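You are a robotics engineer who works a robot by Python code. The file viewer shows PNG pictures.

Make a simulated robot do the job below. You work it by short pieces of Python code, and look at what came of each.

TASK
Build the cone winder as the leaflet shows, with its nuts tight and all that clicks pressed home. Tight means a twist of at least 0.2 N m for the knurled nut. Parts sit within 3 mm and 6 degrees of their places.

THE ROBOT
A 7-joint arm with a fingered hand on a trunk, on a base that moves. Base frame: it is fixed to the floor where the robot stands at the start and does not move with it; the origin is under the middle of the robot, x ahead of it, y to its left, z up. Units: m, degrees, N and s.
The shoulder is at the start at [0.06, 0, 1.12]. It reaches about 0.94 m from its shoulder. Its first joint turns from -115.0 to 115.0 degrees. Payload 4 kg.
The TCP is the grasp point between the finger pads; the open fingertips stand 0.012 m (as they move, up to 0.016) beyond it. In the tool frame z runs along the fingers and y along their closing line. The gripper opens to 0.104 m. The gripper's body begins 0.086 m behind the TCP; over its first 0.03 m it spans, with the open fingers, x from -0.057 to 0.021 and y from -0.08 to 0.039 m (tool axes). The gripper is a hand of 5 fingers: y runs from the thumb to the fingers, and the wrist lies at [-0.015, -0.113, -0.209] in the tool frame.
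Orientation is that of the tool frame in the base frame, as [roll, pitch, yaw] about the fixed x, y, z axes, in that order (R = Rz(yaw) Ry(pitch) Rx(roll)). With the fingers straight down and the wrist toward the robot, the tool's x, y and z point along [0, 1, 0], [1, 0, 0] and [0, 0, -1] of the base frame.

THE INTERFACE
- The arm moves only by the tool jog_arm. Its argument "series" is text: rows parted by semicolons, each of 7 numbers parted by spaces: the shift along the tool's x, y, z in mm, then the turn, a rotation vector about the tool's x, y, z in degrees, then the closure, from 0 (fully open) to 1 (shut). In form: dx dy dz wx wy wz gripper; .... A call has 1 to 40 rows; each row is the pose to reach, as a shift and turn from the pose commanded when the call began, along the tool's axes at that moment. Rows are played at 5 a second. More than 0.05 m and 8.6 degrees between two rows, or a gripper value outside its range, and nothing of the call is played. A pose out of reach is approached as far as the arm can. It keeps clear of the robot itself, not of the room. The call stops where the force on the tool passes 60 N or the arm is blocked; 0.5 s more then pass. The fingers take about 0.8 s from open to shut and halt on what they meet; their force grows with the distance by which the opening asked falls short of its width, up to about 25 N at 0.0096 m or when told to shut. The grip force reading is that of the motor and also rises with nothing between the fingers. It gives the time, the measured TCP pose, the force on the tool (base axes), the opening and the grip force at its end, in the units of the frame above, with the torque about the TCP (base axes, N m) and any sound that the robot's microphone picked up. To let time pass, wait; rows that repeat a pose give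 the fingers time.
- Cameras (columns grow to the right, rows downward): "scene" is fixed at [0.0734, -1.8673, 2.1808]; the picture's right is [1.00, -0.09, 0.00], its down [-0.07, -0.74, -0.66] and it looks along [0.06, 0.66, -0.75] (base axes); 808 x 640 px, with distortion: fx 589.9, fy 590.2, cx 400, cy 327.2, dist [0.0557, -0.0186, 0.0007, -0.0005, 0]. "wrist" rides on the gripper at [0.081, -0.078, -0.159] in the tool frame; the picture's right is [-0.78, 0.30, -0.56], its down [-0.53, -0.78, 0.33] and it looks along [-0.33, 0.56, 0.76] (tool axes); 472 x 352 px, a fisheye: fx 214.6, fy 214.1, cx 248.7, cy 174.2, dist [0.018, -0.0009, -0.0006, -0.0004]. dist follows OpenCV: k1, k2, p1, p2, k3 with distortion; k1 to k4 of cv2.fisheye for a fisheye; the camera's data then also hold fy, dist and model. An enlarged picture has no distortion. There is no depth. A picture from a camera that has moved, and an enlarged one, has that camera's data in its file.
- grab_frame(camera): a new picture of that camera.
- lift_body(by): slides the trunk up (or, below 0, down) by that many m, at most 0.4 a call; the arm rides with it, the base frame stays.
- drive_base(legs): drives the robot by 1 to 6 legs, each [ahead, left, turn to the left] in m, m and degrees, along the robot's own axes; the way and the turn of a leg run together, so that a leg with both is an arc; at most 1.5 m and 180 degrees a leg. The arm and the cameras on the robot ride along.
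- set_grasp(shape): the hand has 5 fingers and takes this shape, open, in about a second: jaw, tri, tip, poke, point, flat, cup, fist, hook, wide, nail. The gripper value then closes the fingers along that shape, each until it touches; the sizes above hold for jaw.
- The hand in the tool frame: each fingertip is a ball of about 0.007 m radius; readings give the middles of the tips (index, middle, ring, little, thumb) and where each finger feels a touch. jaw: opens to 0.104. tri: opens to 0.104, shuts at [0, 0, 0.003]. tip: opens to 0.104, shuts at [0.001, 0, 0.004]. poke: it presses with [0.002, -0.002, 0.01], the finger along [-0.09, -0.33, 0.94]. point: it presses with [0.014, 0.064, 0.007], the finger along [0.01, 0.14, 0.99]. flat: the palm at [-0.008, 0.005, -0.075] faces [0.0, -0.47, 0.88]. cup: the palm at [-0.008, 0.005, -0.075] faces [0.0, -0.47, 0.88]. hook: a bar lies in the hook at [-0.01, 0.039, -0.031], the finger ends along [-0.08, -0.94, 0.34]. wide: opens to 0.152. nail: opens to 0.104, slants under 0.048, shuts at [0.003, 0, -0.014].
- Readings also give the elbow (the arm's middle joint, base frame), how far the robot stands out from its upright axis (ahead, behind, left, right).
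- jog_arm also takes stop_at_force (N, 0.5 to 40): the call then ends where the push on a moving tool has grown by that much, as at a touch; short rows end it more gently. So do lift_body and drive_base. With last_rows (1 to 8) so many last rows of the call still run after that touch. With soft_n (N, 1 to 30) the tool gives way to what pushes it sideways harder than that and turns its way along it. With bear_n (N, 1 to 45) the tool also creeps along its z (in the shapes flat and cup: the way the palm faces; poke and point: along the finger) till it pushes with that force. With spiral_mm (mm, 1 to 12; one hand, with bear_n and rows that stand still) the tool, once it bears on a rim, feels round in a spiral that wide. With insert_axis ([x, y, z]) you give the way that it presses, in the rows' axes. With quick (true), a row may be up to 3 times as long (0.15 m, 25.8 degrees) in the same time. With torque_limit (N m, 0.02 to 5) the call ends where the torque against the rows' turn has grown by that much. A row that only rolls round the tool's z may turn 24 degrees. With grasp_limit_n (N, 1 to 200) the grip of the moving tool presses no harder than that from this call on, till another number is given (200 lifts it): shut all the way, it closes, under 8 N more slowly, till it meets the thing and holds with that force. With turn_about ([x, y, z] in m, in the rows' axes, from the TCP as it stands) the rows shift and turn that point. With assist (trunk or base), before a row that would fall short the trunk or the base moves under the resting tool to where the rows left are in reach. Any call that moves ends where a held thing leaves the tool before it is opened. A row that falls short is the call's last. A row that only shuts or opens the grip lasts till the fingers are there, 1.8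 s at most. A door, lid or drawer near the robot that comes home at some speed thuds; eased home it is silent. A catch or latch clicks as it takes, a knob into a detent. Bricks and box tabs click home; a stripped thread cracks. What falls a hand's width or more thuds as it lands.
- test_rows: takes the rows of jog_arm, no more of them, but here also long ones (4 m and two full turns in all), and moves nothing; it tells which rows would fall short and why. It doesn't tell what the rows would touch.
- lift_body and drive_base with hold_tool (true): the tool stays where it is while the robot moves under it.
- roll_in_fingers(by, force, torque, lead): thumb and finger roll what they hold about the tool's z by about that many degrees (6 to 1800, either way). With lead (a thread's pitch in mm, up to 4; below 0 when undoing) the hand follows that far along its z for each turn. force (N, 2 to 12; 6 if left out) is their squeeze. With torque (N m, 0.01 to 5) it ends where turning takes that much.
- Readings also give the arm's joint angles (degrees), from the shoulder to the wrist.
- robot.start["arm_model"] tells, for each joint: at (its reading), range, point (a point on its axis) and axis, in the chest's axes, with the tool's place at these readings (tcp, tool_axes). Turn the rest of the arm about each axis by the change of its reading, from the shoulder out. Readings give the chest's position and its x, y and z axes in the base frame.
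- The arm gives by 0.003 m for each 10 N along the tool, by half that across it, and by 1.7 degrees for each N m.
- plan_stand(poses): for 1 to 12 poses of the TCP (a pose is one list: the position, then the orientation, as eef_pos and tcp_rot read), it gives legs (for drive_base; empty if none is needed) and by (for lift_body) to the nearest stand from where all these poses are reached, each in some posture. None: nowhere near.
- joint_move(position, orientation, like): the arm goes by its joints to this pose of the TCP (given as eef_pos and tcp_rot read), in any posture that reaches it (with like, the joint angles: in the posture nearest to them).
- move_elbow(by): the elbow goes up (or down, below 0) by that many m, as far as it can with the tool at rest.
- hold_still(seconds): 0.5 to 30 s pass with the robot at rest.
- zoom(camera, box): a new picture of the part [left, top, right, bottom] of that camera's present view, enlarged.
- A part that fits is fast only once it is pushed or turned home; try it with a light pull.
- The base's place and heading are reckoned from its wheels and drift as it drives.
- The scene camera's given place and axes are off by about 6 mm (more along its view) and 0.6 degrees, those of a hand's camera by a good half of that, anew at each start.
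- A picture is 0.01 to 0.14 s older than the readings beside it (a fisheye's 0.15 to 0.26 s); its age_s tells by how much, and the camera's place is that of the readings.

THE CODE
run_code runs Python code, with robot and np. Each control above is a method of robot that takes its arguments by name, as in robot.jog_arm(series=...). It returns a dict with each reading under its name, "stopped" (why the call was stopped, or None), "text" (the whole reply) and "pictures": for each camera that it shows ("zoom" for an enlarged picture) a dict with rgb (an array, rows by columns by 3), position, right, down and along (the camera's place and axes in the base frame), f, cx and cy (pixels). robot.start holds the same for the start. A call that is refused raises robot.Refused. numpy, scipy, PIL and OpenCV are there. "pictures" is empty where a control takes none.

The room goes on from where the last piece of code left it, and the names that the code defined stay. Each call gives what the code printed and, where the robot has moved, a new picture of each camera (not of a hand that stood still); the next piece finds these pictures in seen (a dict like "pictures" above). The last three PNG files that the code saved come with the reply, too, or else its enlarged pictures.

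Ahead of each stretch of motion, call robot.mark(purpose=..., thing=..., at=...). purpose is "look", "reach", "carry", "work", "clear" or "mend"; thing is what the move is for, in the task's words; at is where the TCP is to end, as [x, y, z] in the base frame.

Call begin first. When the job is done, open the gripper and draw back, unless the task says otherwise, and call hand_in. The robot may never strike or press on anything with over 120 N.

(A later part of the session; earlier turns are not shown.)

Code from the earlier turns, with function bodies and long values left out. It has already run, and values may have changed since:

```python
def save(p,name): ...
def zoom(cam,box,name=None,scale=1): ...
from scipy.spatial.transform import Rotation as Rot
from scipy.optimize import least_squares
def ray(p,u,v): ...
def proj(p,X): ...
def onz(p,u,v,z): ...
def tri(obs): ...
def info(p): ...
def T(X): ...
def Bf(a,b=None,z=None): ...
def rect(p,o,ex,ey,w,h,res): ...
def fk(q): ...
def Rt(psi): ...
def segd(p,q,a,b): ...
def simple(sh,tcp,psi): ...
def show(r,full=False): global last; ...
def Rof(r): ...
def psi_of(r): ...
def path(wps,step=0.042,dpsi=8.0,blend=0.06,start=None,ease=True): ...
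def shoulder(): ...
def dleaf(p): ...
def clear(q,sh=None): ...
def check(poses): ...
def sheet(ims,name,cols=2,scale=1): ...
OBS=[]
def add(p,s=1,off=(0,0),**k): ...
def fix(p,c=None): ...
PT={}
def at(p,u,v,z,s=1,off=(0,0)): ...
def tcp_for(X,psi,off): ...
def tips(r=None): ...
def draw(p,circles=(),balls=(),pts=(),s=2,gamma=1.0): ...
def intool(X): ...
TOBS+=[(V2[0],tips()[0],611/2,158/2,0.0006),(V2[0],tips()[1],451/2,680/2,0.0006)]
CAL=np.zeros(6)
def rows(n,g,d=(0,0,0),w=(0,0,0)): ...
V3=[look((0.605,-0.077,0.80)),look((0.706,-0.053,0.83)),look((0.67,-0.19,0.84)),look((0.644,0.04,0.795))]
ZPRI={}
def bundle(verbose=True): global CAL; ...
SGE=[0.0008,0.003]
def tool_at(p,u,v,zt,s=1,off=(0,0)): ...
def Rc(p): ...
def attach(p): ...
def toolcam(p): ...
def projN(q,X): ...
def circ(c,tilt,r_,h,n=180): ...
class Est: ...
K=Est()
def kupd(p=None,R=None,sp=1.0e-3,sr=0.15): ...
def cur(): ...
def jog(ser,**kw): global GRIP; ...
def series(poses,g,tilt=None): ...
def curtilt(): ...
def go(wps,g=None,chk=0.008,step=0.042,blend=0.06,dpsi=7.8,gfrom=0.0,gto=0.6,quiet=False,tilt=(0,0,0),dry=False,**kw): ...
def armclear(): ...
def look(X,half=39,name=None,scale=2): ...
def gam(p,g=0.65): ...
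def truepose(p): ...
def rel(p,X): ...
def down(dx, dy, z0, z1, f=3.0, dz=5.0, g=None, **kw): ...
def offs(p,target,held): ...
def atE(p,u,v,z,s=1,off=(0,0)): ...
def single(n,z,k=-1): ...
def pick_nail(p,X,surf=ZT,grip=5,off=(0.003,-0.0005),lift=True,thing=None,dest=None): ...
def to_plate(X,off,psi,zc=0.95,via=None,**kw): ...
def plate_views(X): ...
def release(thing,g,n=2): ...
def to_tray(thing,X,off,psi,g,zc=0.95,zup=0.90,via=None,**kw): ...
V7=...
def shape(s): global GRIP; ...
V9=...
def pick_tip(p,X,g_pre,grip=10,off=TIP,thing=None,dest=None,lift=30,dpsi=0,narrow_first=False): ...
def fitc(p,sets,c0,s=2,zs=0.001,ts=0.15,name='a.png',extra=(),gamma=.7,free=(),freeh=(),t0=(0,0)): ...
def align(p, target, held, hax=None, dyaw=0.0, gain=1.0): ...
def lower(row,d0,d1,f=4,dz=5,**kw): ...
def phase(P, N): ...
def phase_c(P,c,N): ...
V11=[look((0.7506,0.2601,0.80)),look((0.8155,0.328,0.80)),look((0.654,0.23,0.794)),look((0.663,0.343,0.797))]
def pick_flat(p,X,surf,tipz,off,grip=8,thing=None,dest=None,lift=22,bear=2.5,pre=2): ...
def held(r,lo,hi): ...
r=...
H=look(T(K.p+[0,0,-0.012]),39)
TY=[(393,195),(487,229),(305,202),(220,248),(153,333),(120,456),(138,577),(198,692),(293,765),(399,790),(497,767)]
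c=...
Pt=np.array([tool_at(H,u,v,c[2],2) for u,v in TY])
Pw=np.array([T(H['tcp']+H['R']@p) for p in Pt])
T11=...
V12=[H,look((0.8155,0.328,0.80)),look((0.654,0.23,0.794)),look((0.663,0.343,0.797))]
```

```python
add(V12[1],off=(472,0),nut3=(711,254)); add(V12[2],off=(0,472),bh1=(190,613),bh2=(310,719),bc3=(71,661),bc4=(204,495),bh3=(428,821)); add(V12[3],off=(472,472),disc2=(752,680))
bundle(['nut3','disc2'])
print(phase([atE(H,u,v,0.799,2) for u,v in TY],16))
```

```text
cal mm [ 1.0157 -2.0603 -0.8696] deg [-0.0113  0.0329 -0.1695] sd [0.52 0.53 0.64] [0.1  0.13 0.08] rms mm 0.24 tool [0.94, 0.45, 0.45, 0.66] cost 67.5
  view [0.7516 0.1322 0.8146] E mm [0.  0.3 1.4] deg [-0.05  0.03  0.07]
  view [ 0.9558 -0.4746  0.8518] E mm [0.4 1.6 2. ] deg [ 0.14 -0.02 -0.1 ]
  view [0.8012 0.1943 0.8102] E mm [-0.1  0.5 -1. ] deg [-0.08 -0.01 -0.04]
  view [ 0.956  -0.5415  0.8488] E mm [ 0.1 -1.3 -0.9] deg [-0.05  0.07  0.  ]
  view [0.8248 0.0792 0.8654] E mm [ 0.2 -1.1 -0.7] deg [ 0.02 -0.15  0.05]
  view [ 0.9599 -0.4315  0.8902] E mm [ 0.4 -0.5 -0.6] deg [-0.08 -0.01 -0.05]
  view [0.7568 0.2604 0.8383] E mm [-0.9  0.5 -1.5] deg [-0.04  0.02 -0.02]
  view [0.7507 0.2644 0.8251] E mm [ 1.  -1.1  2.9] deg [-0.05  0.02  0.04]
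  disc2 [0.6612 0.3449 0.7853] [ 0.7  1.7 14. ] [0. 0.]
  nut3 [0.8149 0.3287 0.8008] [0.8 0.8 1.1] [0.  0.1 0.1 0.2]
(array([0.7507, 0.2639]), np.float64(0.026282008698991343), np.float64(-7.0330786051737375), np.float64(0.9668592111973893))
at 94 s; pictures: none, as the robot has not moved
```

```python
EQZ=[['cBL','cFL','cBR','cFR','h1','h2'],['blue_t','yel_t','red_t'],['sL_t','sR_t'],['bh1','bh2','bh3','bh4','bh5','bc1','bc2','bc3','bc4'],['nut1','nut2','nut3'],['sleeve1','sleeve2'],['sp1','sp2','sp3'],['disc1','disc2']]
DIST=[('cBL','cBR',.3),('cFL','cFR',.3),('cBL','cFL',.15),('cBR','cFR',.15),('sL_t','sR_t',.21),('blue_t','yel_t',.042),('yel_t','red_t',.066),('bh1','bh5',.21),('bh2','bh3',.042),('bh3','bh4',.066)]
from scipy.sparse import lil_matrix
def bundle(verbose=True,nv_show=2):
    global CAL
    names=sorted({n for _,n,_,_ in OBS}); names=[n for n in names if len({tuple(p['tcp']) for p,m,_,_ in OBS if m==n})>=2]
    X0=[];ZS=[]
    for n in names:
        o=[(fix(p),u,v) for p,m,u,v in OBS if m==n]; X=tri(o)[0]
        if not .77<X[2]<1.06: X=onz(*o[0],0.8)
        if n in PT: X=Bf(PT[n])
        if n in ZPRI: X=onz(*o[0],ZPRI[n][0])
        X0.append(X); ZS.append(ZPRI[n][1] if n in ZPRI else 0.03)
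    X0=np.array(X0); ZS=np.array(ZS); ix={n:i for i,n in enumerate(names)}
    ez=np.array([(ix[g[0]],ix[m]) for g in [[m for m in G if m in ix] for G in EQZ] if len(g)>1 for m in g[1:]]); ds=[(ix[a],ix[b],d) for a,b,d in DIST if a in ix and b in ix]; di=np.array([d[:2] for d in ds]); dd=np.array([d[2] for d in ds])
    ob=[(p,ix[n],u,v) for p,n,u,v in OBS if n in ix]
    views=list(dict.fromkeys(tuple(p['tcp']) for p,_,_,_ in ob)); nv=len(views); N=len(names); pre=[]
    for p,i,u,v in ob:
        o,d=ray(p,u,v); pre.append((o,p['R'],p['R'].T@d,i,views.index(tuple(p['tcp'])),o-p['tcp']))
    O,RR,Dt,I,J,LV=[np.array([x[k] for x in pre]) for k in range(6)]
    TO=[]
    for p,c,u,v,sg in TOBS:
        o,d=ray(p,u,v); TO.append((p['R'].T@(o-p['tcp']),p['R'].T@d,np.array(c),sg))
    To,Td,Tp,Ts=[np.array([x[k] for x in TO]) for k in range(4)]
    def res(x,raw=False):
        c=x[:6]; X=x[6:6+3*N].reshape(-1,3); E=x[6+3*N:].reshape(-1,6); Rc_=Rot.from_rotvec(c[3:]).as_matrix()
        d=np.einsum('nij,nj->ni',RR,Dt@Rc_.T); d=d+np.cross(E[J,3:],d); o=O+RR@c[:3]+E[J,:3]+np.cross(E[J,3:],LV)
        w=X[I]-o; L=np.linalg.norm(w,axis=1)[:,None]; e=w/L-d/np.linalg.norm(d,axis=1)[:,None]
        te=np.cross(Tp-To-c[:3],Td@Rc_.T)
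        if raw: return np.linalg.norm(e*L,axis=1),np.round(np.linalg.norm(te,axis=1)*1000,2)
        e=e/0.0008; e=e/(1+(e**2).sum(1,keepdims=True)/9)**.25
        tz=[(tuple(V3[0]['tcp'])[2]+E[views.index(tuple(V3[0]['tcp'])),2]+0.0149-X[ix['sp1'],2])/0.0005]
        return np.r_[e.ravel(),(te/Ts[:,None]).ravel(),c[:3]/0.003,c[3:]/0.005,(E[:,:3]/SGE[0]).ravel(),(E[:,3:]/SGE[1]).ravel(),(X[:,2]-X0[:,2])/ZS,(X[ez[:,0],2]-X[ez[:,1],2])/0.0002,(np.linalg.norm(X[di[:,0]]-X[di[:,1]],axis=1)-dd)/0.00015,tz]
    E0=np.array([bundle.E.get(v,np.zeros(6)) for v in views])
    s=least_squares(res,np.r_[CAL,np.ravel(X0),E0.ravel()],x_scale=0.001,ftol=1e-5)
    CAL=s.x[:6]; cov=np.linalg.inv(s.jac.T@s.jac); sd=np.sqrt(np.diag(cov)); e,te=res(s.x,True); e=e*1000
    for i,n in enumerate(names): PT[n]=T(s.x[6+3*i:9+3*i])
    bundle.E={v:s.x[6+3*N+6*j:12+3*N+6*j] for j,v in enumerate(views)}
    print('cal mm',CAL[:3]*1000,'deg',np.degrees(CAL[3:]),'sd',np.round(sd[:3]*1000,2),np.round(np.degrees(sd[3:6]),2),'rms mm %.2f'%np.sqrt(np.mean(e**2)),'tool',te,'cost %.1f'%s.cost)
    if verbose:
        for j,(v,E) in list(enumerate(bundle.E.items()))[-nv_show:]: print('  view',T(v),'E mm',np.round(T(E[:3])*1000,1),'deg',np.round(np.degrees(T(E[3:])),2),'res',np.round(e[J==j],1))
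        for i,n in enumerate(names):
            if verbose is True or n in verbose: print(' ',n,PT[n],np.round(sd[6+3*i:9+3*i]*1000,1),np.round(e[I==i],1))
bundle.E={}; SGE=[0.0018,0.0015]; ZPRI['sp1']=(0.795,0.003); ZPRI['disc2']=(0.795,0.002)
OBS[:]=[o for o in OBS if not (o[1]=='black' and o[0] is V9[2])]
bundle(True,20)
print(phase([atE(H,u,v,0.799,2) for u,v in TY],16))
```

```text
cal mm [ 1.2735 -1.9161 -0.8885] deg [ 0.0297 -0.0226 -0.1341] sd [0.48 0.53 0.67] [0.07 0.09 0.09] rms mm 0.25 tool [0.94 0.42 0.48 0.63] cost 48.0
  view [ 0.7721 -0.4632  1.1802] E mm [0.5 1.1 1. ] deg [ 0.01 -0.    0.02] res [0.2 0.4 0.5 0.4 0.5 0.6 0.1 0.1 0.2 0.2 0.5 0.2 1.2 0.8 0.1 0.1 0.  0.1 0.5 0.3 0.3]
  view [ 0.5991 -0.0817  0.8701] E mm [ 1.7  0.3 -0.4] deg [ 0.02 -0.    0.04] res [0.2 0.1 0.1 0.1 0.1 0.1 0.9 0.7 0.4 0.3 0.3 0.5 0.2 0.  0.4 0.3 0.1 0.2 0.4 0.4]
  view [ 0.6063 -0.0772  0.7956] E mm [-2.   0.9  0.2] deg [-0.02  0.02  0.05] res [0.1 0.1 0.1 0.1 0.  0.  0.  0. ]
  view [ 0.6064 -0.077   0.781 ] E mm [-0.9  0.1 -1.2] deg [-0.04 -0.04 -0.02] res [0.2 0.  0.1 0.1 0.1 0.  0.1 0.1]
  view [ 0.9519 -0.4324  0.8447] E mm [-1.   0.3 -0.2] deg [0.01 0.02 0.08] res [0.1 0.  0.1 0.1 0.  0.1 0.1]
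  view [ 0.9525 -0.4327  0.8128] E mm [ 0.1 -0.9  0. ] deg [-0.    0.   -0.01] res [0.1 0. ]
  view [0.7516 0.1322 0.8146] E mm [-0.   0.4  1.8] deg [-0.02  0.02  0.04] res [0.1 0.2 0.1 0.  0.2 0.  0.5 0.1 0.1 0.1 0.2 0.1 0. ]
  view [ 0.9558 -0.4746  0.8518] E mm [0.5 1.4 2.5] deg [ 0.06 -0.02 -0.09] res [0.  0.1 0.3 0.1 0.  0.1 0.1 0.1]
  view [0.8012 0.1943 0.8102] E mm [ 0.1  0.6 -1. ] deg [-0.02  0.   -0.04] res [0.1 0.1 0.1 0.1 0. ]
  view [ 0.956  -0.5415  0.8488] E mm [-0.1 -1.8 -1.1] deg [-0.01  0.04  0.01] res [0.1 0.  0.1 0.1 0.1 0.1 0. ]
  view [0.8248 0.0792 0.8654] E mm [ 0.4 -1.1 -0.9] deg [ 0.03 -0.01  0.02] res [0.1 0.2 0.2 0.1 0.2 0.1 0.4]
  view [ 0.9599 -0.4315  0.8902] E mm [ 0.5 -0.7 -0.2] deg [-0.04 -0.01 -0.05] res [0.  0.  0.2 0.1 0.1 0.2 0. ]
  view [0.7568 0.2604 0.8383] E mm [-0.8  0.6 -1.4] deg [-0.    0.   -0.02] res [0.1 0.1 0.2 0.  0.2 0.1 0.1]
  view [0.7507 0.2644 0.8251] E mm [ 1.1 -1.   3.3] deg [ 0. -0. -0.] res [0.2 0.2 0.1 0.1 0.1 0.1 0.1]
  bc1 [0.6661 0.0271 0.7936] [0.7 0.7 0.8] [0.3 0.  0.1 0.2 0.2]
  bc2 [0.6285 0.0283 0.7936] [0.7 0.7 0.8] [0.1 0.  0.1 0.1]
  bc3 [0.6362 0.2682 0.7936] [0.9 0.8 0.8] [0.5 0.2 0.1]
  bc4 [0.6737 0.2667 0.7936] [0.9 0.8 0.8] [0.1 0.1]
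  bh1 [0.6543 0.2525 0.7936] [0.8 0.8 0.8] [0.2 0.4 0.2 0.2]
  bh2 [0.6528 0.2128 0.7936] [0.8 0.7 0.8] [0.  0.1 0.  0.1]
  bh3 [0.6515 0.1708 0.7937] [0.8 0.7 0.8] [0.1 0.2 0.1]
  bh4 [0.6495 0.1048 0.7936] [0.7 0.7 0.8] [0.1 0.1]
  bh5 [0.6478 0.0426 0.7936] [0.7 0.7 0.8] [0.1 0.  0.  0.1]
  black [0.7022 0.1623 0.7998] [0.8 0.8 1. ] [0. 0.]
  blue_t [ 0.9552 -0.4296  0.8331] [0.7 0.8 0.9] [0.5 0.2 0.3 0.1 0.1 0.1 0.1]
  cBL [ 1.0097 -0.3217  0.7942] [0.7 0.9 0.8] [0.5 0.4 0.1 0.3 0. ]
  cBR [ 1.0101 -0.6218  0.7942] [0.8 1.  0.9] [1.2 0.1 0.1 0.  0.2]
  cFL [ 0.8598 -0.3216  0.7941] [0.7 0.8 0.8] [0.4 0.4 0.1 0. ]
  cFR [ 0.8601 -0.6215  0.7942] [0.9 0.8 0.9] [0.8 0.3]
  conetop [ 0.6964 -0.1871  0.857 ] [0.7 0.7 0.7] [0.1 0.1 0.1 0.1]
  disc2 [0.6611 0.3441 0.7948] [1.  0.9 2. ] [0.1 0.1]
  h1 [ 0.8831 -0.4093  0.7942] [0.7 0.8 0.8] [0.2 0.1 0.9 0.1 0.  0.1 0.1 0.1]
  h2 [ 0.8831 -0.4716  0.7943] [0.7 0.8 0.8] [0.4 0.1 0.7 0.1 0.1 0. ]
  nut1 [ 0.7503 -0.2355  0.801 ] [0.7 0.7 0.7] [0.1 0.1 0.  0.1]
  nut3 [0.815  0.3288 0.801 ] [1.  0.8 0.7] [0.1 0.1 0.1 0.2]
  red_t [ 0.9552 -0.5377  0.8331] [0.8 0.9 0.9] [0.5 0.2 0.2 0.1]
  redtop [ 0.7092 -0.0524  0.8281] [0.9 0.7 1. ] [0.1 0.1 0. ]
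  sL_t [ 0.9552 -0.3893  0.8383] [0.7 0.8 0.9] [0.  0.5 0.2 0.  0.1 0.1]
  sR_t [ 0.9547 -0.5993  0.8383] [0.9 0.9 0.9] [0.4 0.3]
  sleeve1 [ 0.642  -0.1936  0.8113] [0.6 0.7 0.7] [0.1 0.1 0.1 0.1]
  sleeve2 [0.8457 0.2433 0.8113] [1.  0.8 0.7] [0.  0.1 0.1]
  sp1 [ 0.6047 -0.0774  0.7948] [0.6 0.7 0.4] [0.2 0.1 0.2]
  sp3 [0.8006 0.1954 0.7948] [0.8 0.7 0.4] [0.1 0.1]
  spindle [ 0.8117 -0.1004  0.8886] [0.8 0.7 0.8] [0. 0.]
  ten_t [ 0.8869 -0.3492  0.8241] [0.7 0.8 0.9] [0.  0.3 0.4 0.1 0.2]
  yel_t [ 0.9553 -0.4716  0.833 ] [0.7 0.9 0.9] [0.6 0.2 0.5 0.  0. ]
  yellow [0.7508 0.2605 0.8084] [0.9 0.7 0.7] [0.2 0.1 0.2 0.1]
(array([0.7511, 0.2639]), np.float64(0.026347190866538507), np.float64(-7.1084306721143715), np.float64(0.9668124949015531))
at 94 s; pictures: none, as the robot has not moved
```

```python
def sync(p,sp=0.0004):
    t,R=truepose(p); K.p=t.copy(); K.R=R.copy(); K.P=np.eye(3)*sp**2; K.Pr=0.04**2
_k=kupd
def kupd(p=None,R=None,sp=2.2e-3,sr=0.2): return _k(p,R,sp,sr)
sync(H)
q=tcp_for((0.7511,0.2639,0.8003-0.0035),26.6,(0.0003,-0.001,0.0035)); c0=cur(); print(q,c0)
robot.mark(purpose='mend',thing='yellow gear',at=Bf(q[:3]).tolist())
P=[np.r_[c0[:2]+(q[:2]-c0[:2])*l,c0[2]+(q[2]-c0[2])*f,c0[3]+(q[3]-c0[3])*l] for l,f in ((.5,0),(1,.08),(1,.25),(1,.55),(1,.85),(1,1))]
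r=jog(series(P,0.40)); print(tips(),r.get('touch'))
if not r.get('touch'):
    r=jog(rows(2,1.0),grasp_limit_n=7); print(tips(),r.get('touch'))
H=look(T(K.p+[0,0,-0.003]),48); sheet([gam(H)],'a.png',1,2)
```

```text
[ 0.7521  0.2641  0.8003 26.6   ] [ 0.7518  0.2633  0.8284 14.7663]
t 95.2 T [0.7515 0.2653 0.7999] psi 26.8 zax [-0.     0.004] F [ 0.1 -0.9  3.4] M [ 0.07 -0.1  -0.02] op 0.0629 gf 0.0 stop None
   est [ 0.7521  0.2641  0.8003 26.6176] innov mm [-0.6  1.2 -0.4]
(array([-0.0003,  0.0369,  0.0037]), array([-0.0002, -0.0385,  0.003 ]), array([-0.0003, -0.0008,  0.0034])) [[0.004, 0.0415, 0.0122], None, None, None, None]
at 95 s; pictures: scene, wrist, a.png
```

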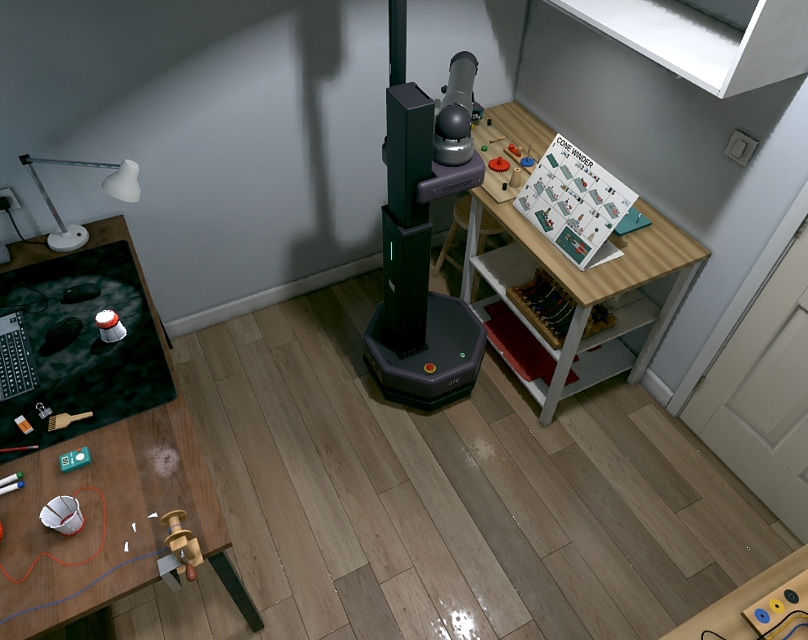

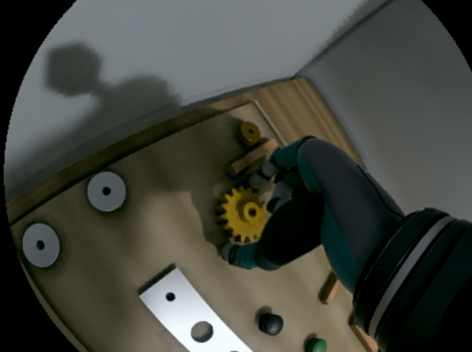

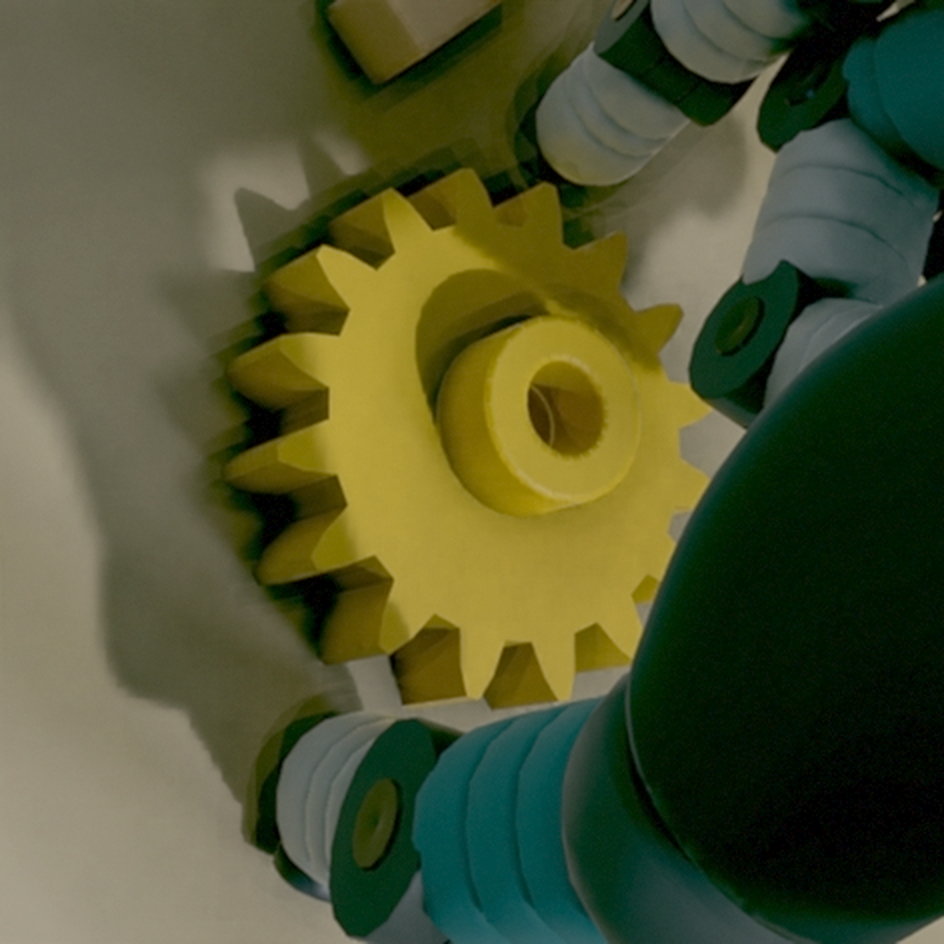

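```python
r=jog('0 0 -1.1 0 0 0 0.40; 0 0 -1.1 0 0 0 1; 0 0 -1.1 0 0 0 1; 0 0 -1.1 0 0 0 1',grasp_limit_n=6); print(tips(),r.get('touch'))
if held(r,0.040,0.054):
    robot.mark(purpose='carry',thing='yellow gear',at=Bf(0.955,-0.471,0.825).tolist())
    r=jog('0 0 -5 0 0 0 1; 0 0 -13 0 0 0 1; 0 0 -24 0 0 0 1'); print(tips(),r.get('touch'))
H=look(T(K.p+[0,0,-0.003]),48); sheet([gam(H)],'a.png',1,2)
```

```text
t 96.6 T [0.7535 0.2656 0.8011] psi 26.8 zax [-0.     0.004] F [0.7 0.4 4.3] M [ 0.05 -0.06  0.01] op 0.0459 gf 3.0 stop None
   est [ 0.7522  0.2643  0.8014 26.7312] innov mm [ 1.3  1.4 -0.3]
(array([0.0001, 0.0316, 0.0032]), array([ 0.0001, -0.0313,  0.0039]), array([0.0001, 0.0002, 0.0036])) [[0.0021, 0.0319, 0.0095], None, None, None, [0.0022, -0.0284, 0.0076]]
t 97.9 T [0.7487 0.2645 0.8226] psi 26.6 zax [-0.003 -0.002] F [-0.7  1.2 -0.5] M [-0.01 -0.02 -0.03] op 0.0423 gf 6.2 stop None
   est [ 0.752   0.2642  0.8252 26.7124] innov mm [-3.5  0.3 -2.8]
(array([-0.0001,  0.0291,  0.0032]), array([-0.0002, -0.0299,  0.0031]), array([-0.0002, -0.0004,  0.0032])) [[0.001, 0.0259, 0.004], None, None, None, [0.0, -0.0261, 0.0029]]
at 98 s; pictures: scene, wrist, a.png
```

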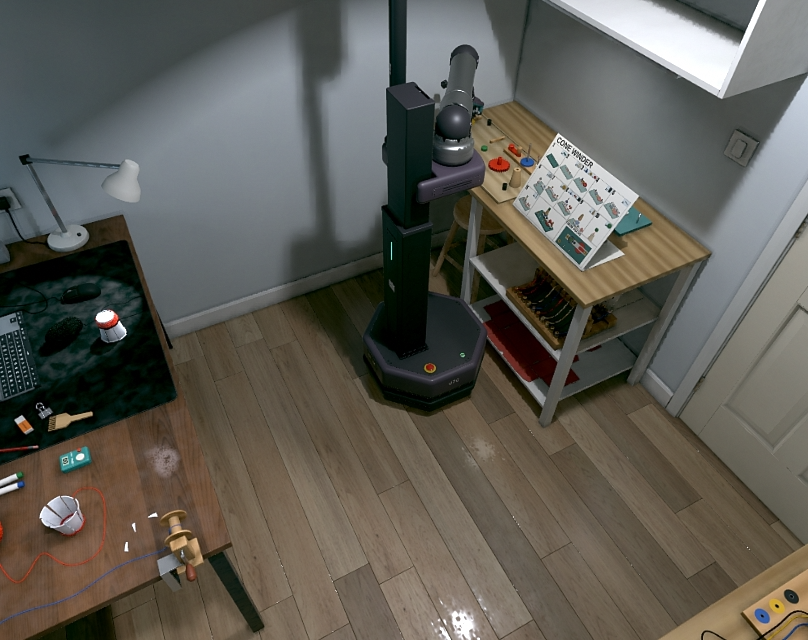

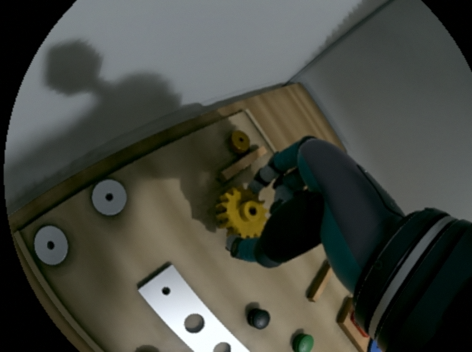

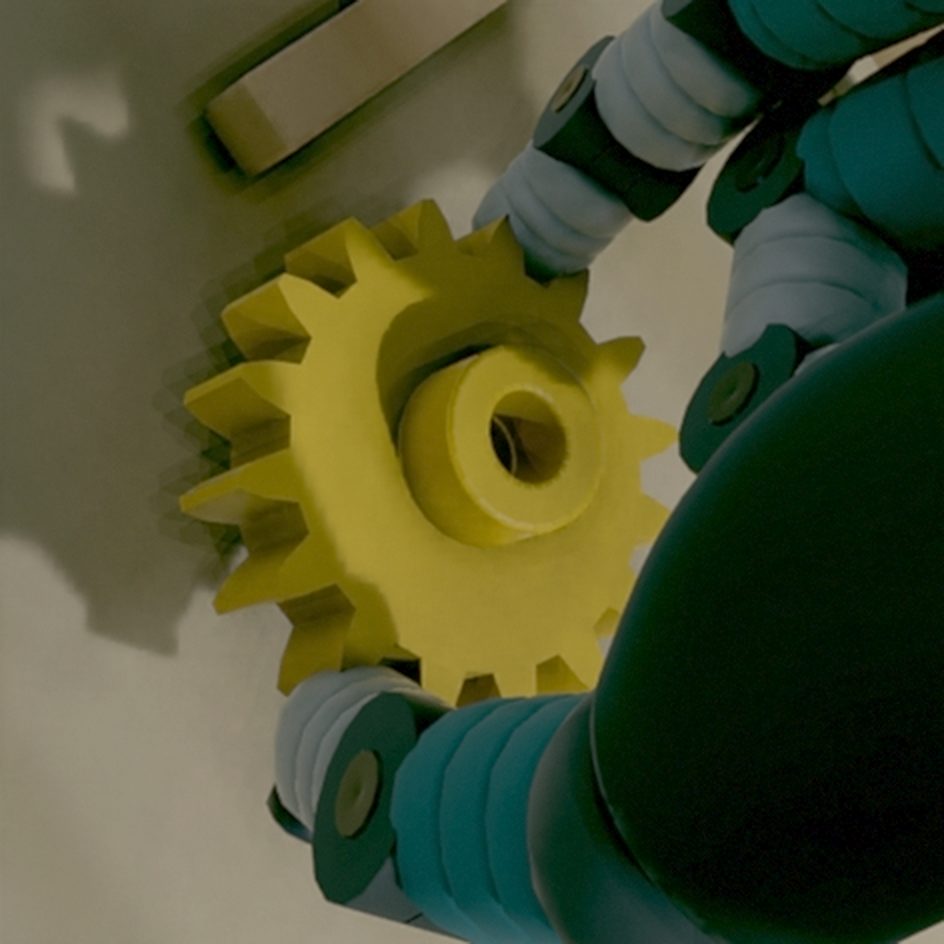

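```python
TY=[(430,200),(355,218),(283,274),(243,364),(240,487),(505,217),(585,272),(641,340),(679,432)]
c,ax=fitc(H,[(0.0264,0,TY),(0.0264,0.012,[(286,258),(222,313),(184,399),(181,505),(217,608),(282,691)]),(0.009,-0.009,[(510,346),(470,362),(448,420),(455,480),(490,520),(525,531),(575,515),(602,460),(595,400),(560,358)])],np.array([0,0,0.001]),zs=0.001,name=None)
OFFy=c+ax*0.012; print(OFFy)
r=to_plate(PT['yel_t']+[0,0,0.026],OFFy,-55.7,zc=0.96)
V13=plate_views(PT['yel_t']+[0,0,0.03]); V13[0]=look(PT['yel_t']+[0,0,0.03],48); V13[3]=look((0.955,-0.42,0.82)); sheet([gam(V13[0])],'a.png',1,2); sheet([gam(p) for p in V13[1:]],'b.png')
```

```text
centre mm [-0.38 -0.22  0.61] axis [-0.01  -0.005  1.   ] rms px 1.09 r,h [(26.4, 0.0), (26.4, 12.0), (9.0, -9.0)]
[-0.0005 -0.0003  0.0126]
rows 23 min leaf/back/left/cup/reach [0.067 0.073 0.056 0.077 0.058] [22 22  0 18  0]
t 103.8 T [ 0.951  -0.472   0.8725] psi -55.7 zax [ 0.002 -0.005] F [ 0.6  0.9 -1.3] M [-0.02 -0.02  0.04] op 0.0421 gf 5.9 stop None
   est [  0.9539  -0.4717   0.8738 -55.7011] innov mm [-4.9 -0.4 -2.1]
   q [-1.8, 70.4, -15.8, 66.6, -37.0, 25.5, 86.3] elbow [ 0.6358 -0.3049  1.326 ] ideal [ 0.6332 -0.3562  1.3312] armclear 0.065
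at 104 s; pictures: scene, wrist, a.png, b.png
```

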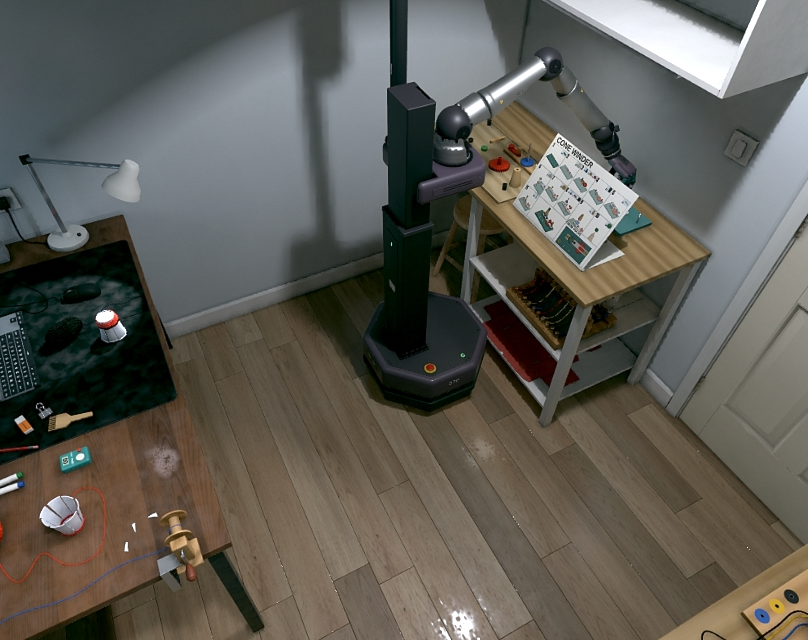

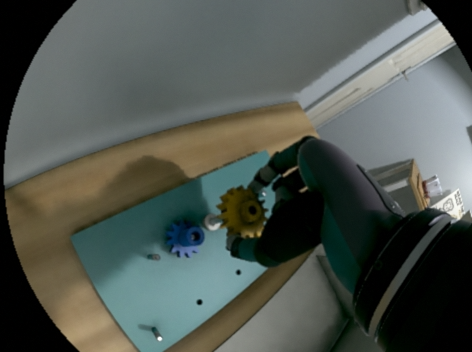

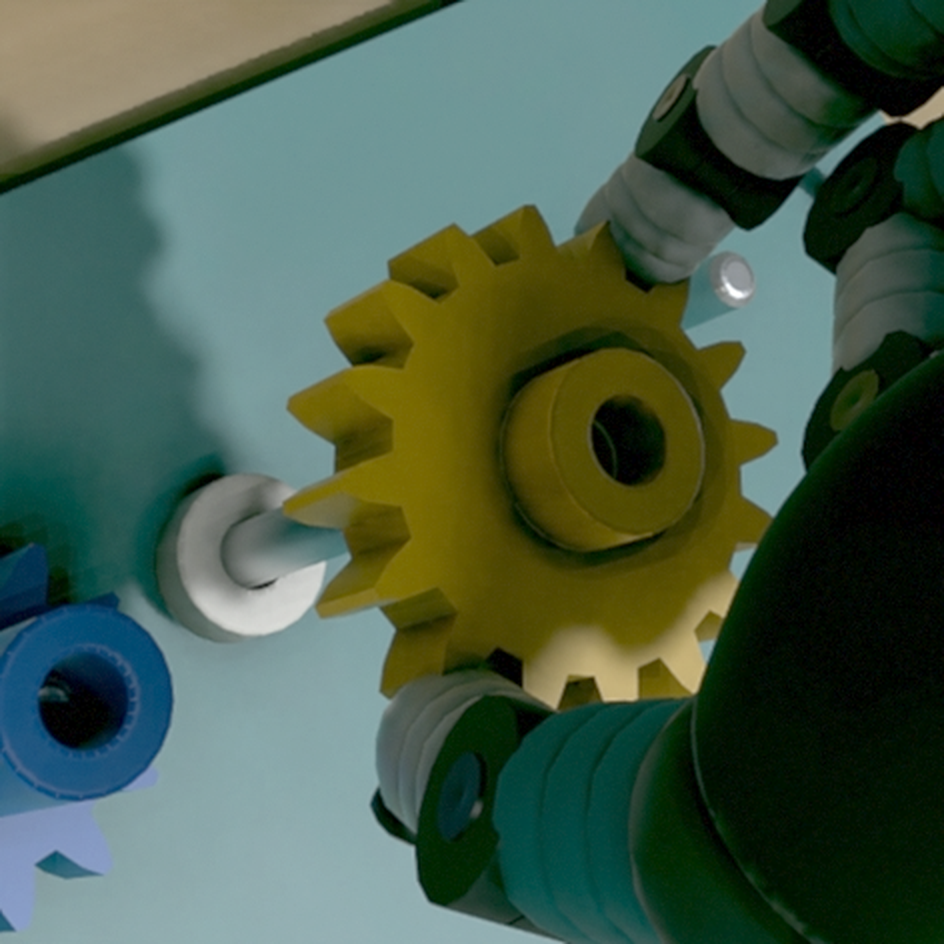

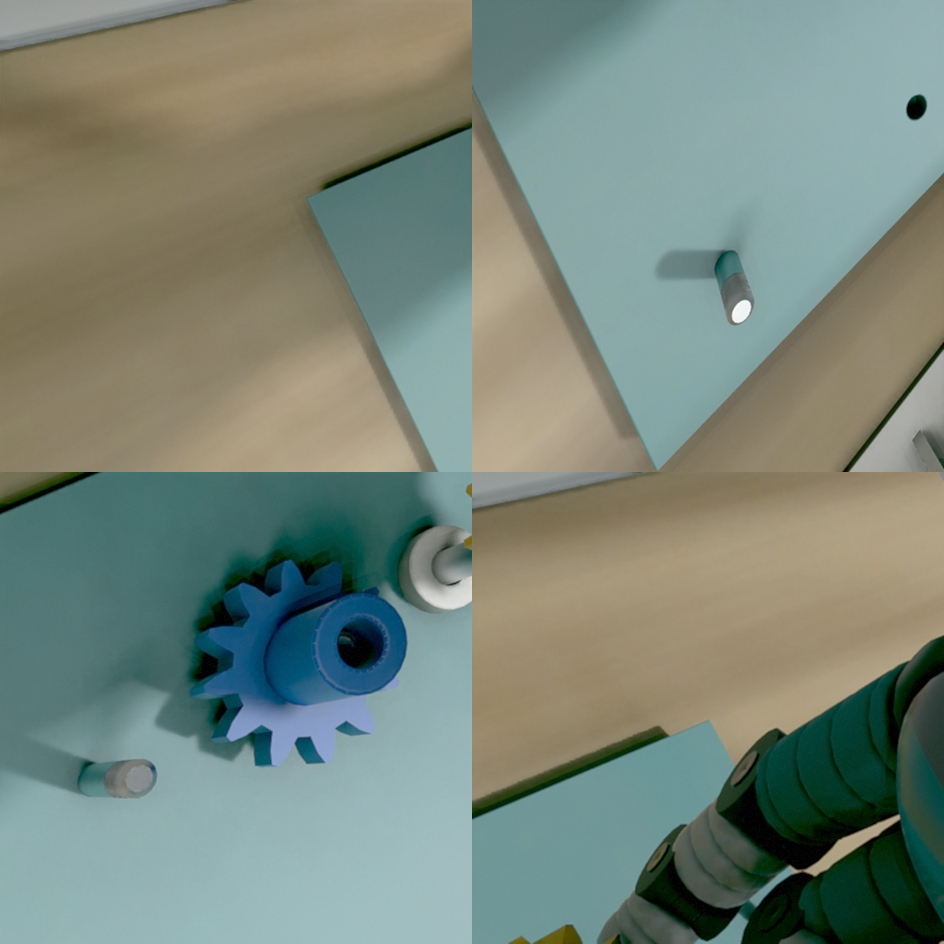

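```python
add(V13[1],cBL=(308,198)); add(V13[2],off=(472,0),ten_t=(741,311),h1=(916,107)); add(V13[3],off=(0,472),sL_t=(138,779)); add(V13[4],off=(472,472),cBR=(708,720)); add(V13[0],2,red_t=(735,277))
bundle(['yel_t'],1)
TY=[(533,205),(458,224),(387,280),(347,370),(341,493),(608,221),(688,278),(741,346),(777,438),(771,521)]
c,ax=fitc(V13[0],[(0.0264,0,TY),(0.0264,0.012,[(390,262),(326,318),(288,404),(283,510),(318,611),(384,694)]),(0.009,-0.009,[(612,349),(572,365),(550,425),(557,485),(590,523),(628,537),(678,520),(704,465),(698,405),(663,363)])],np.array([0,0,0.0006]),zs=0.001,name='a.png')
t,R=truepose(V13[0]); Py=np.array([T(t+R@tool_at(V13[0],u,v,c[2],2)) for u,v in TY]); cy=T(t+R@c); ay=phase_c(Py,cy,16); print('yellow',cy,ay)
Pb=[atE(V13[3],u,v,0.814,off=(0,472)) for u,v in [(288,560),(339,563),(243,586),(211,630),(204,684),(228,734),(277,763),(329,760),(373,731),(398,685)]]; print(phase(Pb,12)); ab=phase(Pb,12)[2]
fb=((ab+90)/30)%1; need=90+((0.5-fb)%1)*22.5; dyaw=(need-ay[0]+11.25)%22.5-11.25; print('dyaw',dyaw)
print('hub top',atE(V13[3],361,641,0.844,off=(0,472)))
```

```text
cal mm [ 1.2727 -1.949  -0.8407] deg [ 0.0124 -0.0241 -0.1343] sd [0.48 0.53 0.67] [0.07 0.09 0.09] rms mm 0.25 tool [0.94 0.42 0.49 0.63] cost 49.2
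  view [ 0.9513 -0.4727  0.8718] E mm [ 0.6 -1.  -1. ] deg [-0.03 -0.01  0.  ] res [0.1 0.  0.1 0.  0.2 0. ]
  yel_t [ 0.9552 -0.4715  0.8332] [0.7 0.8 0.9] [0.6 0.2 0.5 0.  0. ]
centre mm [-0.24 -0.01  0.6 ] axis [0.001 0.001 1.   ] rms px 1.58 r,h [(26.4, 0.0), (26.4, 12.0), (9.0, -9.0)]
yellow [ 0.9517 -0.4739  0.8702] (np.float64(0.13648170168181345), np.float64(0.923072988377027), np.float64(0.02623361162705202))
(array([ 0.955 , -0.4293]), np.float64(0.020311939115889535), np.float64(13.372615110743409), np.float64(0.9842726794646867))
dyaw 1.0840569652606291
hub top [ 0.9553 -0.4293  0.844 ]
at 104 s; pictures: a.png
```

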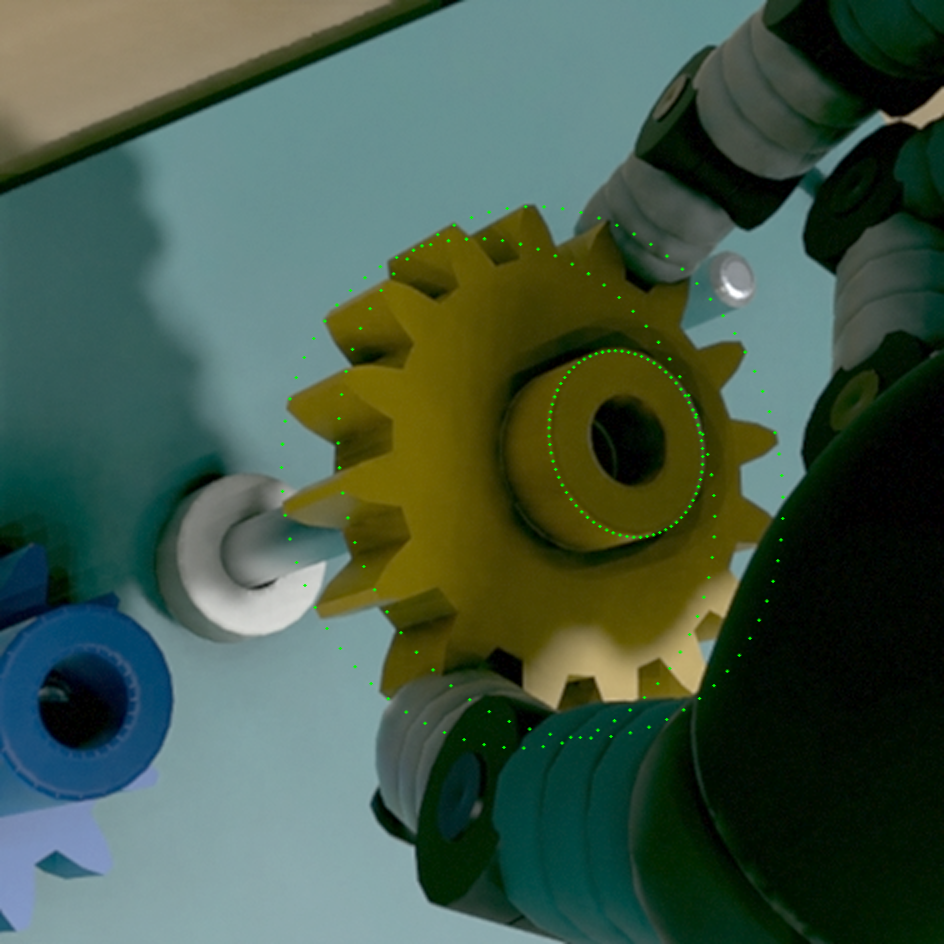

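```python
row=align(V13[0],PT['yel_t'],c+ax*0.012,ax,dyaw=dyaw)
r=lower(row,-8,23,f=3); print(tips(),r.get('touch'),armclear())
H=look(PT['yel_t']+[0,0.012,-0.012],48); sheet([gam(H)],'a.png',1,2)
```

```text
gap 25.1 row at entry 4.22 -0.14 25.07 0.51 -0.08 -1.08 1.0000
t 105.9 T [ 0.9568 -0.4693  0.8469] psi -54.8 zax [-0.003  0.011] F [-0.9  0.  -0.5] M [-0.03 -0.01  0.02] op 0.0419 gf 6.4 stop stopped in row 6: the force on the tool changed by as much as was asked; the commanded pose now lies on the row's line, as far along as the tool got
   est [  0.9567  -0.4696   0.8466 -54.7768] innov mm [ 0.1  0.3 21.7]
(array([-0.0001,  0.0291,  0.0032]), array([-0.0002, -0.0299,  0.0031]), array([-0.0002, -0.0004,  0.0032])) [[-0.0004, 0.0258, 0.0039], None, None, None, [0.0002, -0.0262, 0.0032]] 0.04922662518001578
at 106 s; pictures: scene, wrist, a.png
```

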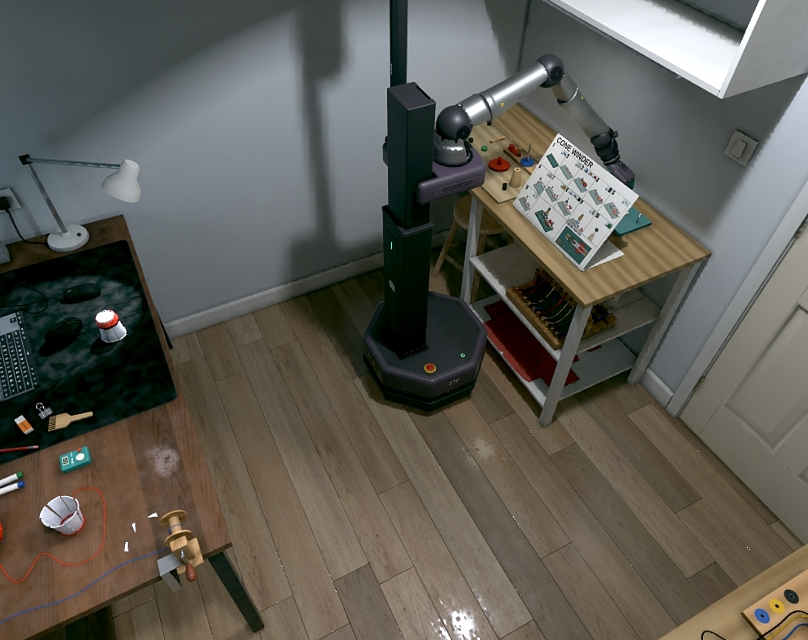

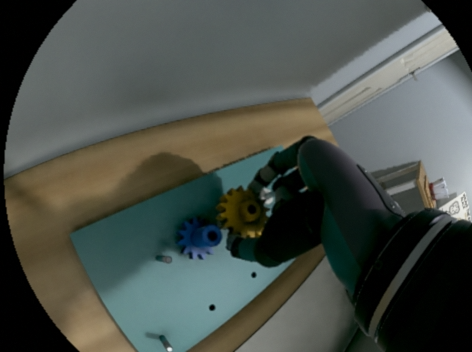

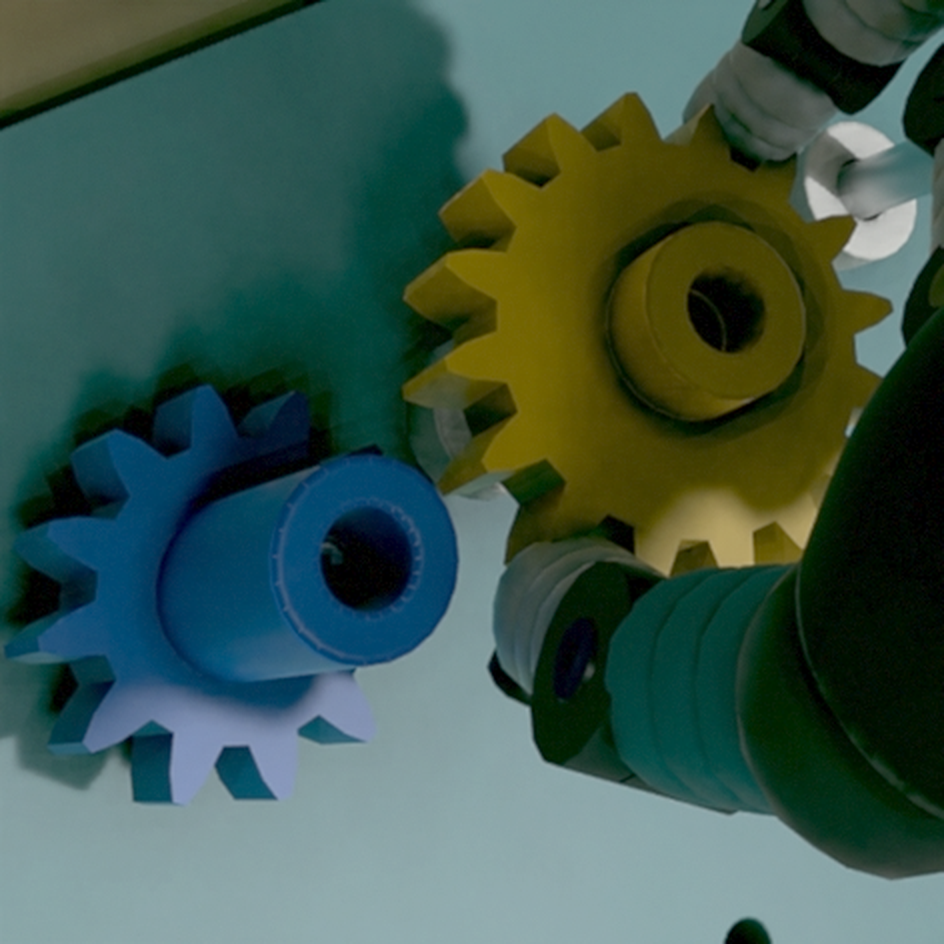

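```python
V14=plate_views(PT['yel_t']); V14[0]=H; V14[3]=look((0.92,-0.42,0.81),48); sheet([gam(p) for p in V14[1:]],'b.png')
TY=[(634,93),(557,114),(487,170),(447,253),(440,372),(712,104),(853,219),(892,305),(796,160)]
c,ax=fitc(H,[(0.0264,0,TY),(0.0264,0.012,[(505,156),(440,212),(404,295),(402,395),(440,490),(505,560)]),(0.009,-0.009,[(714,222),(670,240),(649,300),(657,355),(690,390),(728,402),(778,385),(804,330),(797,275),(762,234)])],np.array([0,0,0.0006]),zs=0.001,name='a.png'); print(c+ax*0.012)
```

```text
centre mm [ 0.24 -0.18 -0.1 ] axis [-0.122 -0.     0.993] rms px 1.51 r,h [(26.4, 0.0), (26.4, 12.0), (9.0, -9.0)]
[-0.0012 -0.0002  0.0118]
at 106 s; pictures: b.png, a.png
```

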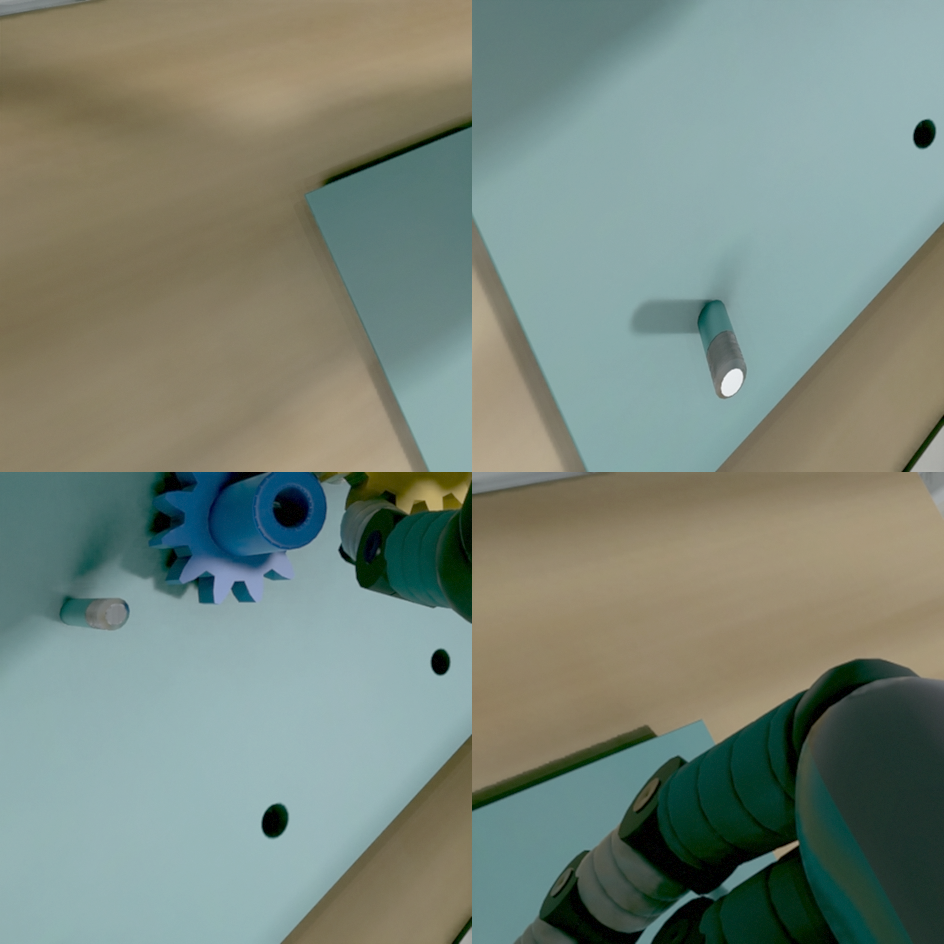

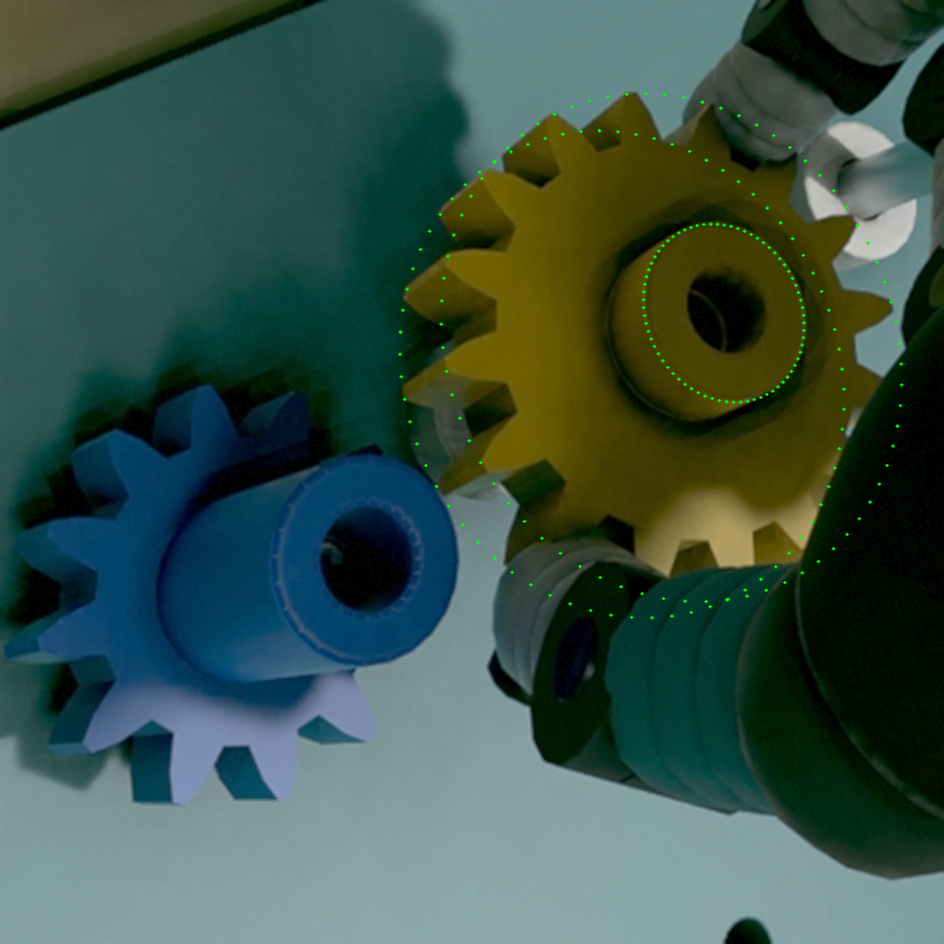

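```python
add(V14[1],cBL=(305,195)); add(V14[2],off=(472,0),ten_t=(732,382),h1=(924,133)); add(V14[3],off=(0,472),sL_t=(113,614),h1=(275,820),h2=(441,662)); add(V14[4],off=(472,472),cBR=(702,720))
bundle(['yel_t'],2)
print('axle top in tool',rel(H,PT['yel_t'])*1000,'bore',(c+ax*0.012)*1000)
t,R=truepose(H); print(T(t),T(R[:,2])); t,R=truepose(V13[0]); print(T(t),T(R[:,2]),T(V13[0]['read'][1][:,2]))
```

```text
cal mm [ 1.2417 -1.9732 -0.8128] deg [ 0.0038 -0.0204 -0.1439] sd [0.47 0.53 0.67] [0.07 0.09 0.09] rms mm 0.25 tool [0.94 0.42 0.49 0.63] cost 54.7
  view [ 0.9513 -0.4727  0.8718] E mm [ 0.7 -0.8 -0.8] deg [-0.03 -0.    0.01] res [0.2 0.1 0.1 0.1 0.2 0. ]
  view [ 0.9573 -0.4695  0.8451] E mm [-0.6 -1.3 -1.7] deg [ 0.02 -0.04 -0.06] res [0.1 0.2 0.1 0.3 0.2 0.1 0.2]
  yel_t [ 0.9553 -0.4714  0.8333] [0.6 0.8 0.9] [0.6 0.2 0.4 0.  0. ]
axle top in tool [-1.4919 -0.1933 10.0856] bore [-1.2221 -0.1798 11.8107]
[ 0.9567 -0.4708  0.8434] [-0.0008  0.008  -1.    ]
[ 0.952  -0.4736  0.871 ] [ 0.0049 -0.0062 -1.    ] [ 0.0015 -0.0053 -1.    ]
at 106 s; pictures: none, as the robot has not moved
```

```python
sync(H)
r=down(-1.6,0,0.5,20.5,f=4,dz=4); print(tips(),r.get('touch'),armclear())
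H=look(PT['yel_t']+[0,0.012,-0.012],48); sheet([gam(H)],'a.png',1,2)
```

```text
t 107.6 T [ 0.9543 -0.4718  0.8261] psi -54.8 zax [-0.005  0.01 ] F [-0.7  0.5  0.4] M [0.   0.03 0.01] op 0.0419 gf 5.8 stop None
   est [  0.9553  -0.4717   0.823  -54.7315] innov mm [-1.1 -0.1  3.2]
(array([-0.0001,  0.0291,  0.0032]), array([-0.0002, -0.0299,  0.0031]), array([-0.0002, -0.0004,  0.0032])) [[-0.0002, 0.0253, 0.0043], None, None, None, [-0.0008, -0.0256, 0.0033]] 0.0340769646363164
at 108 s; pictures: scene, wrist, a.png
```

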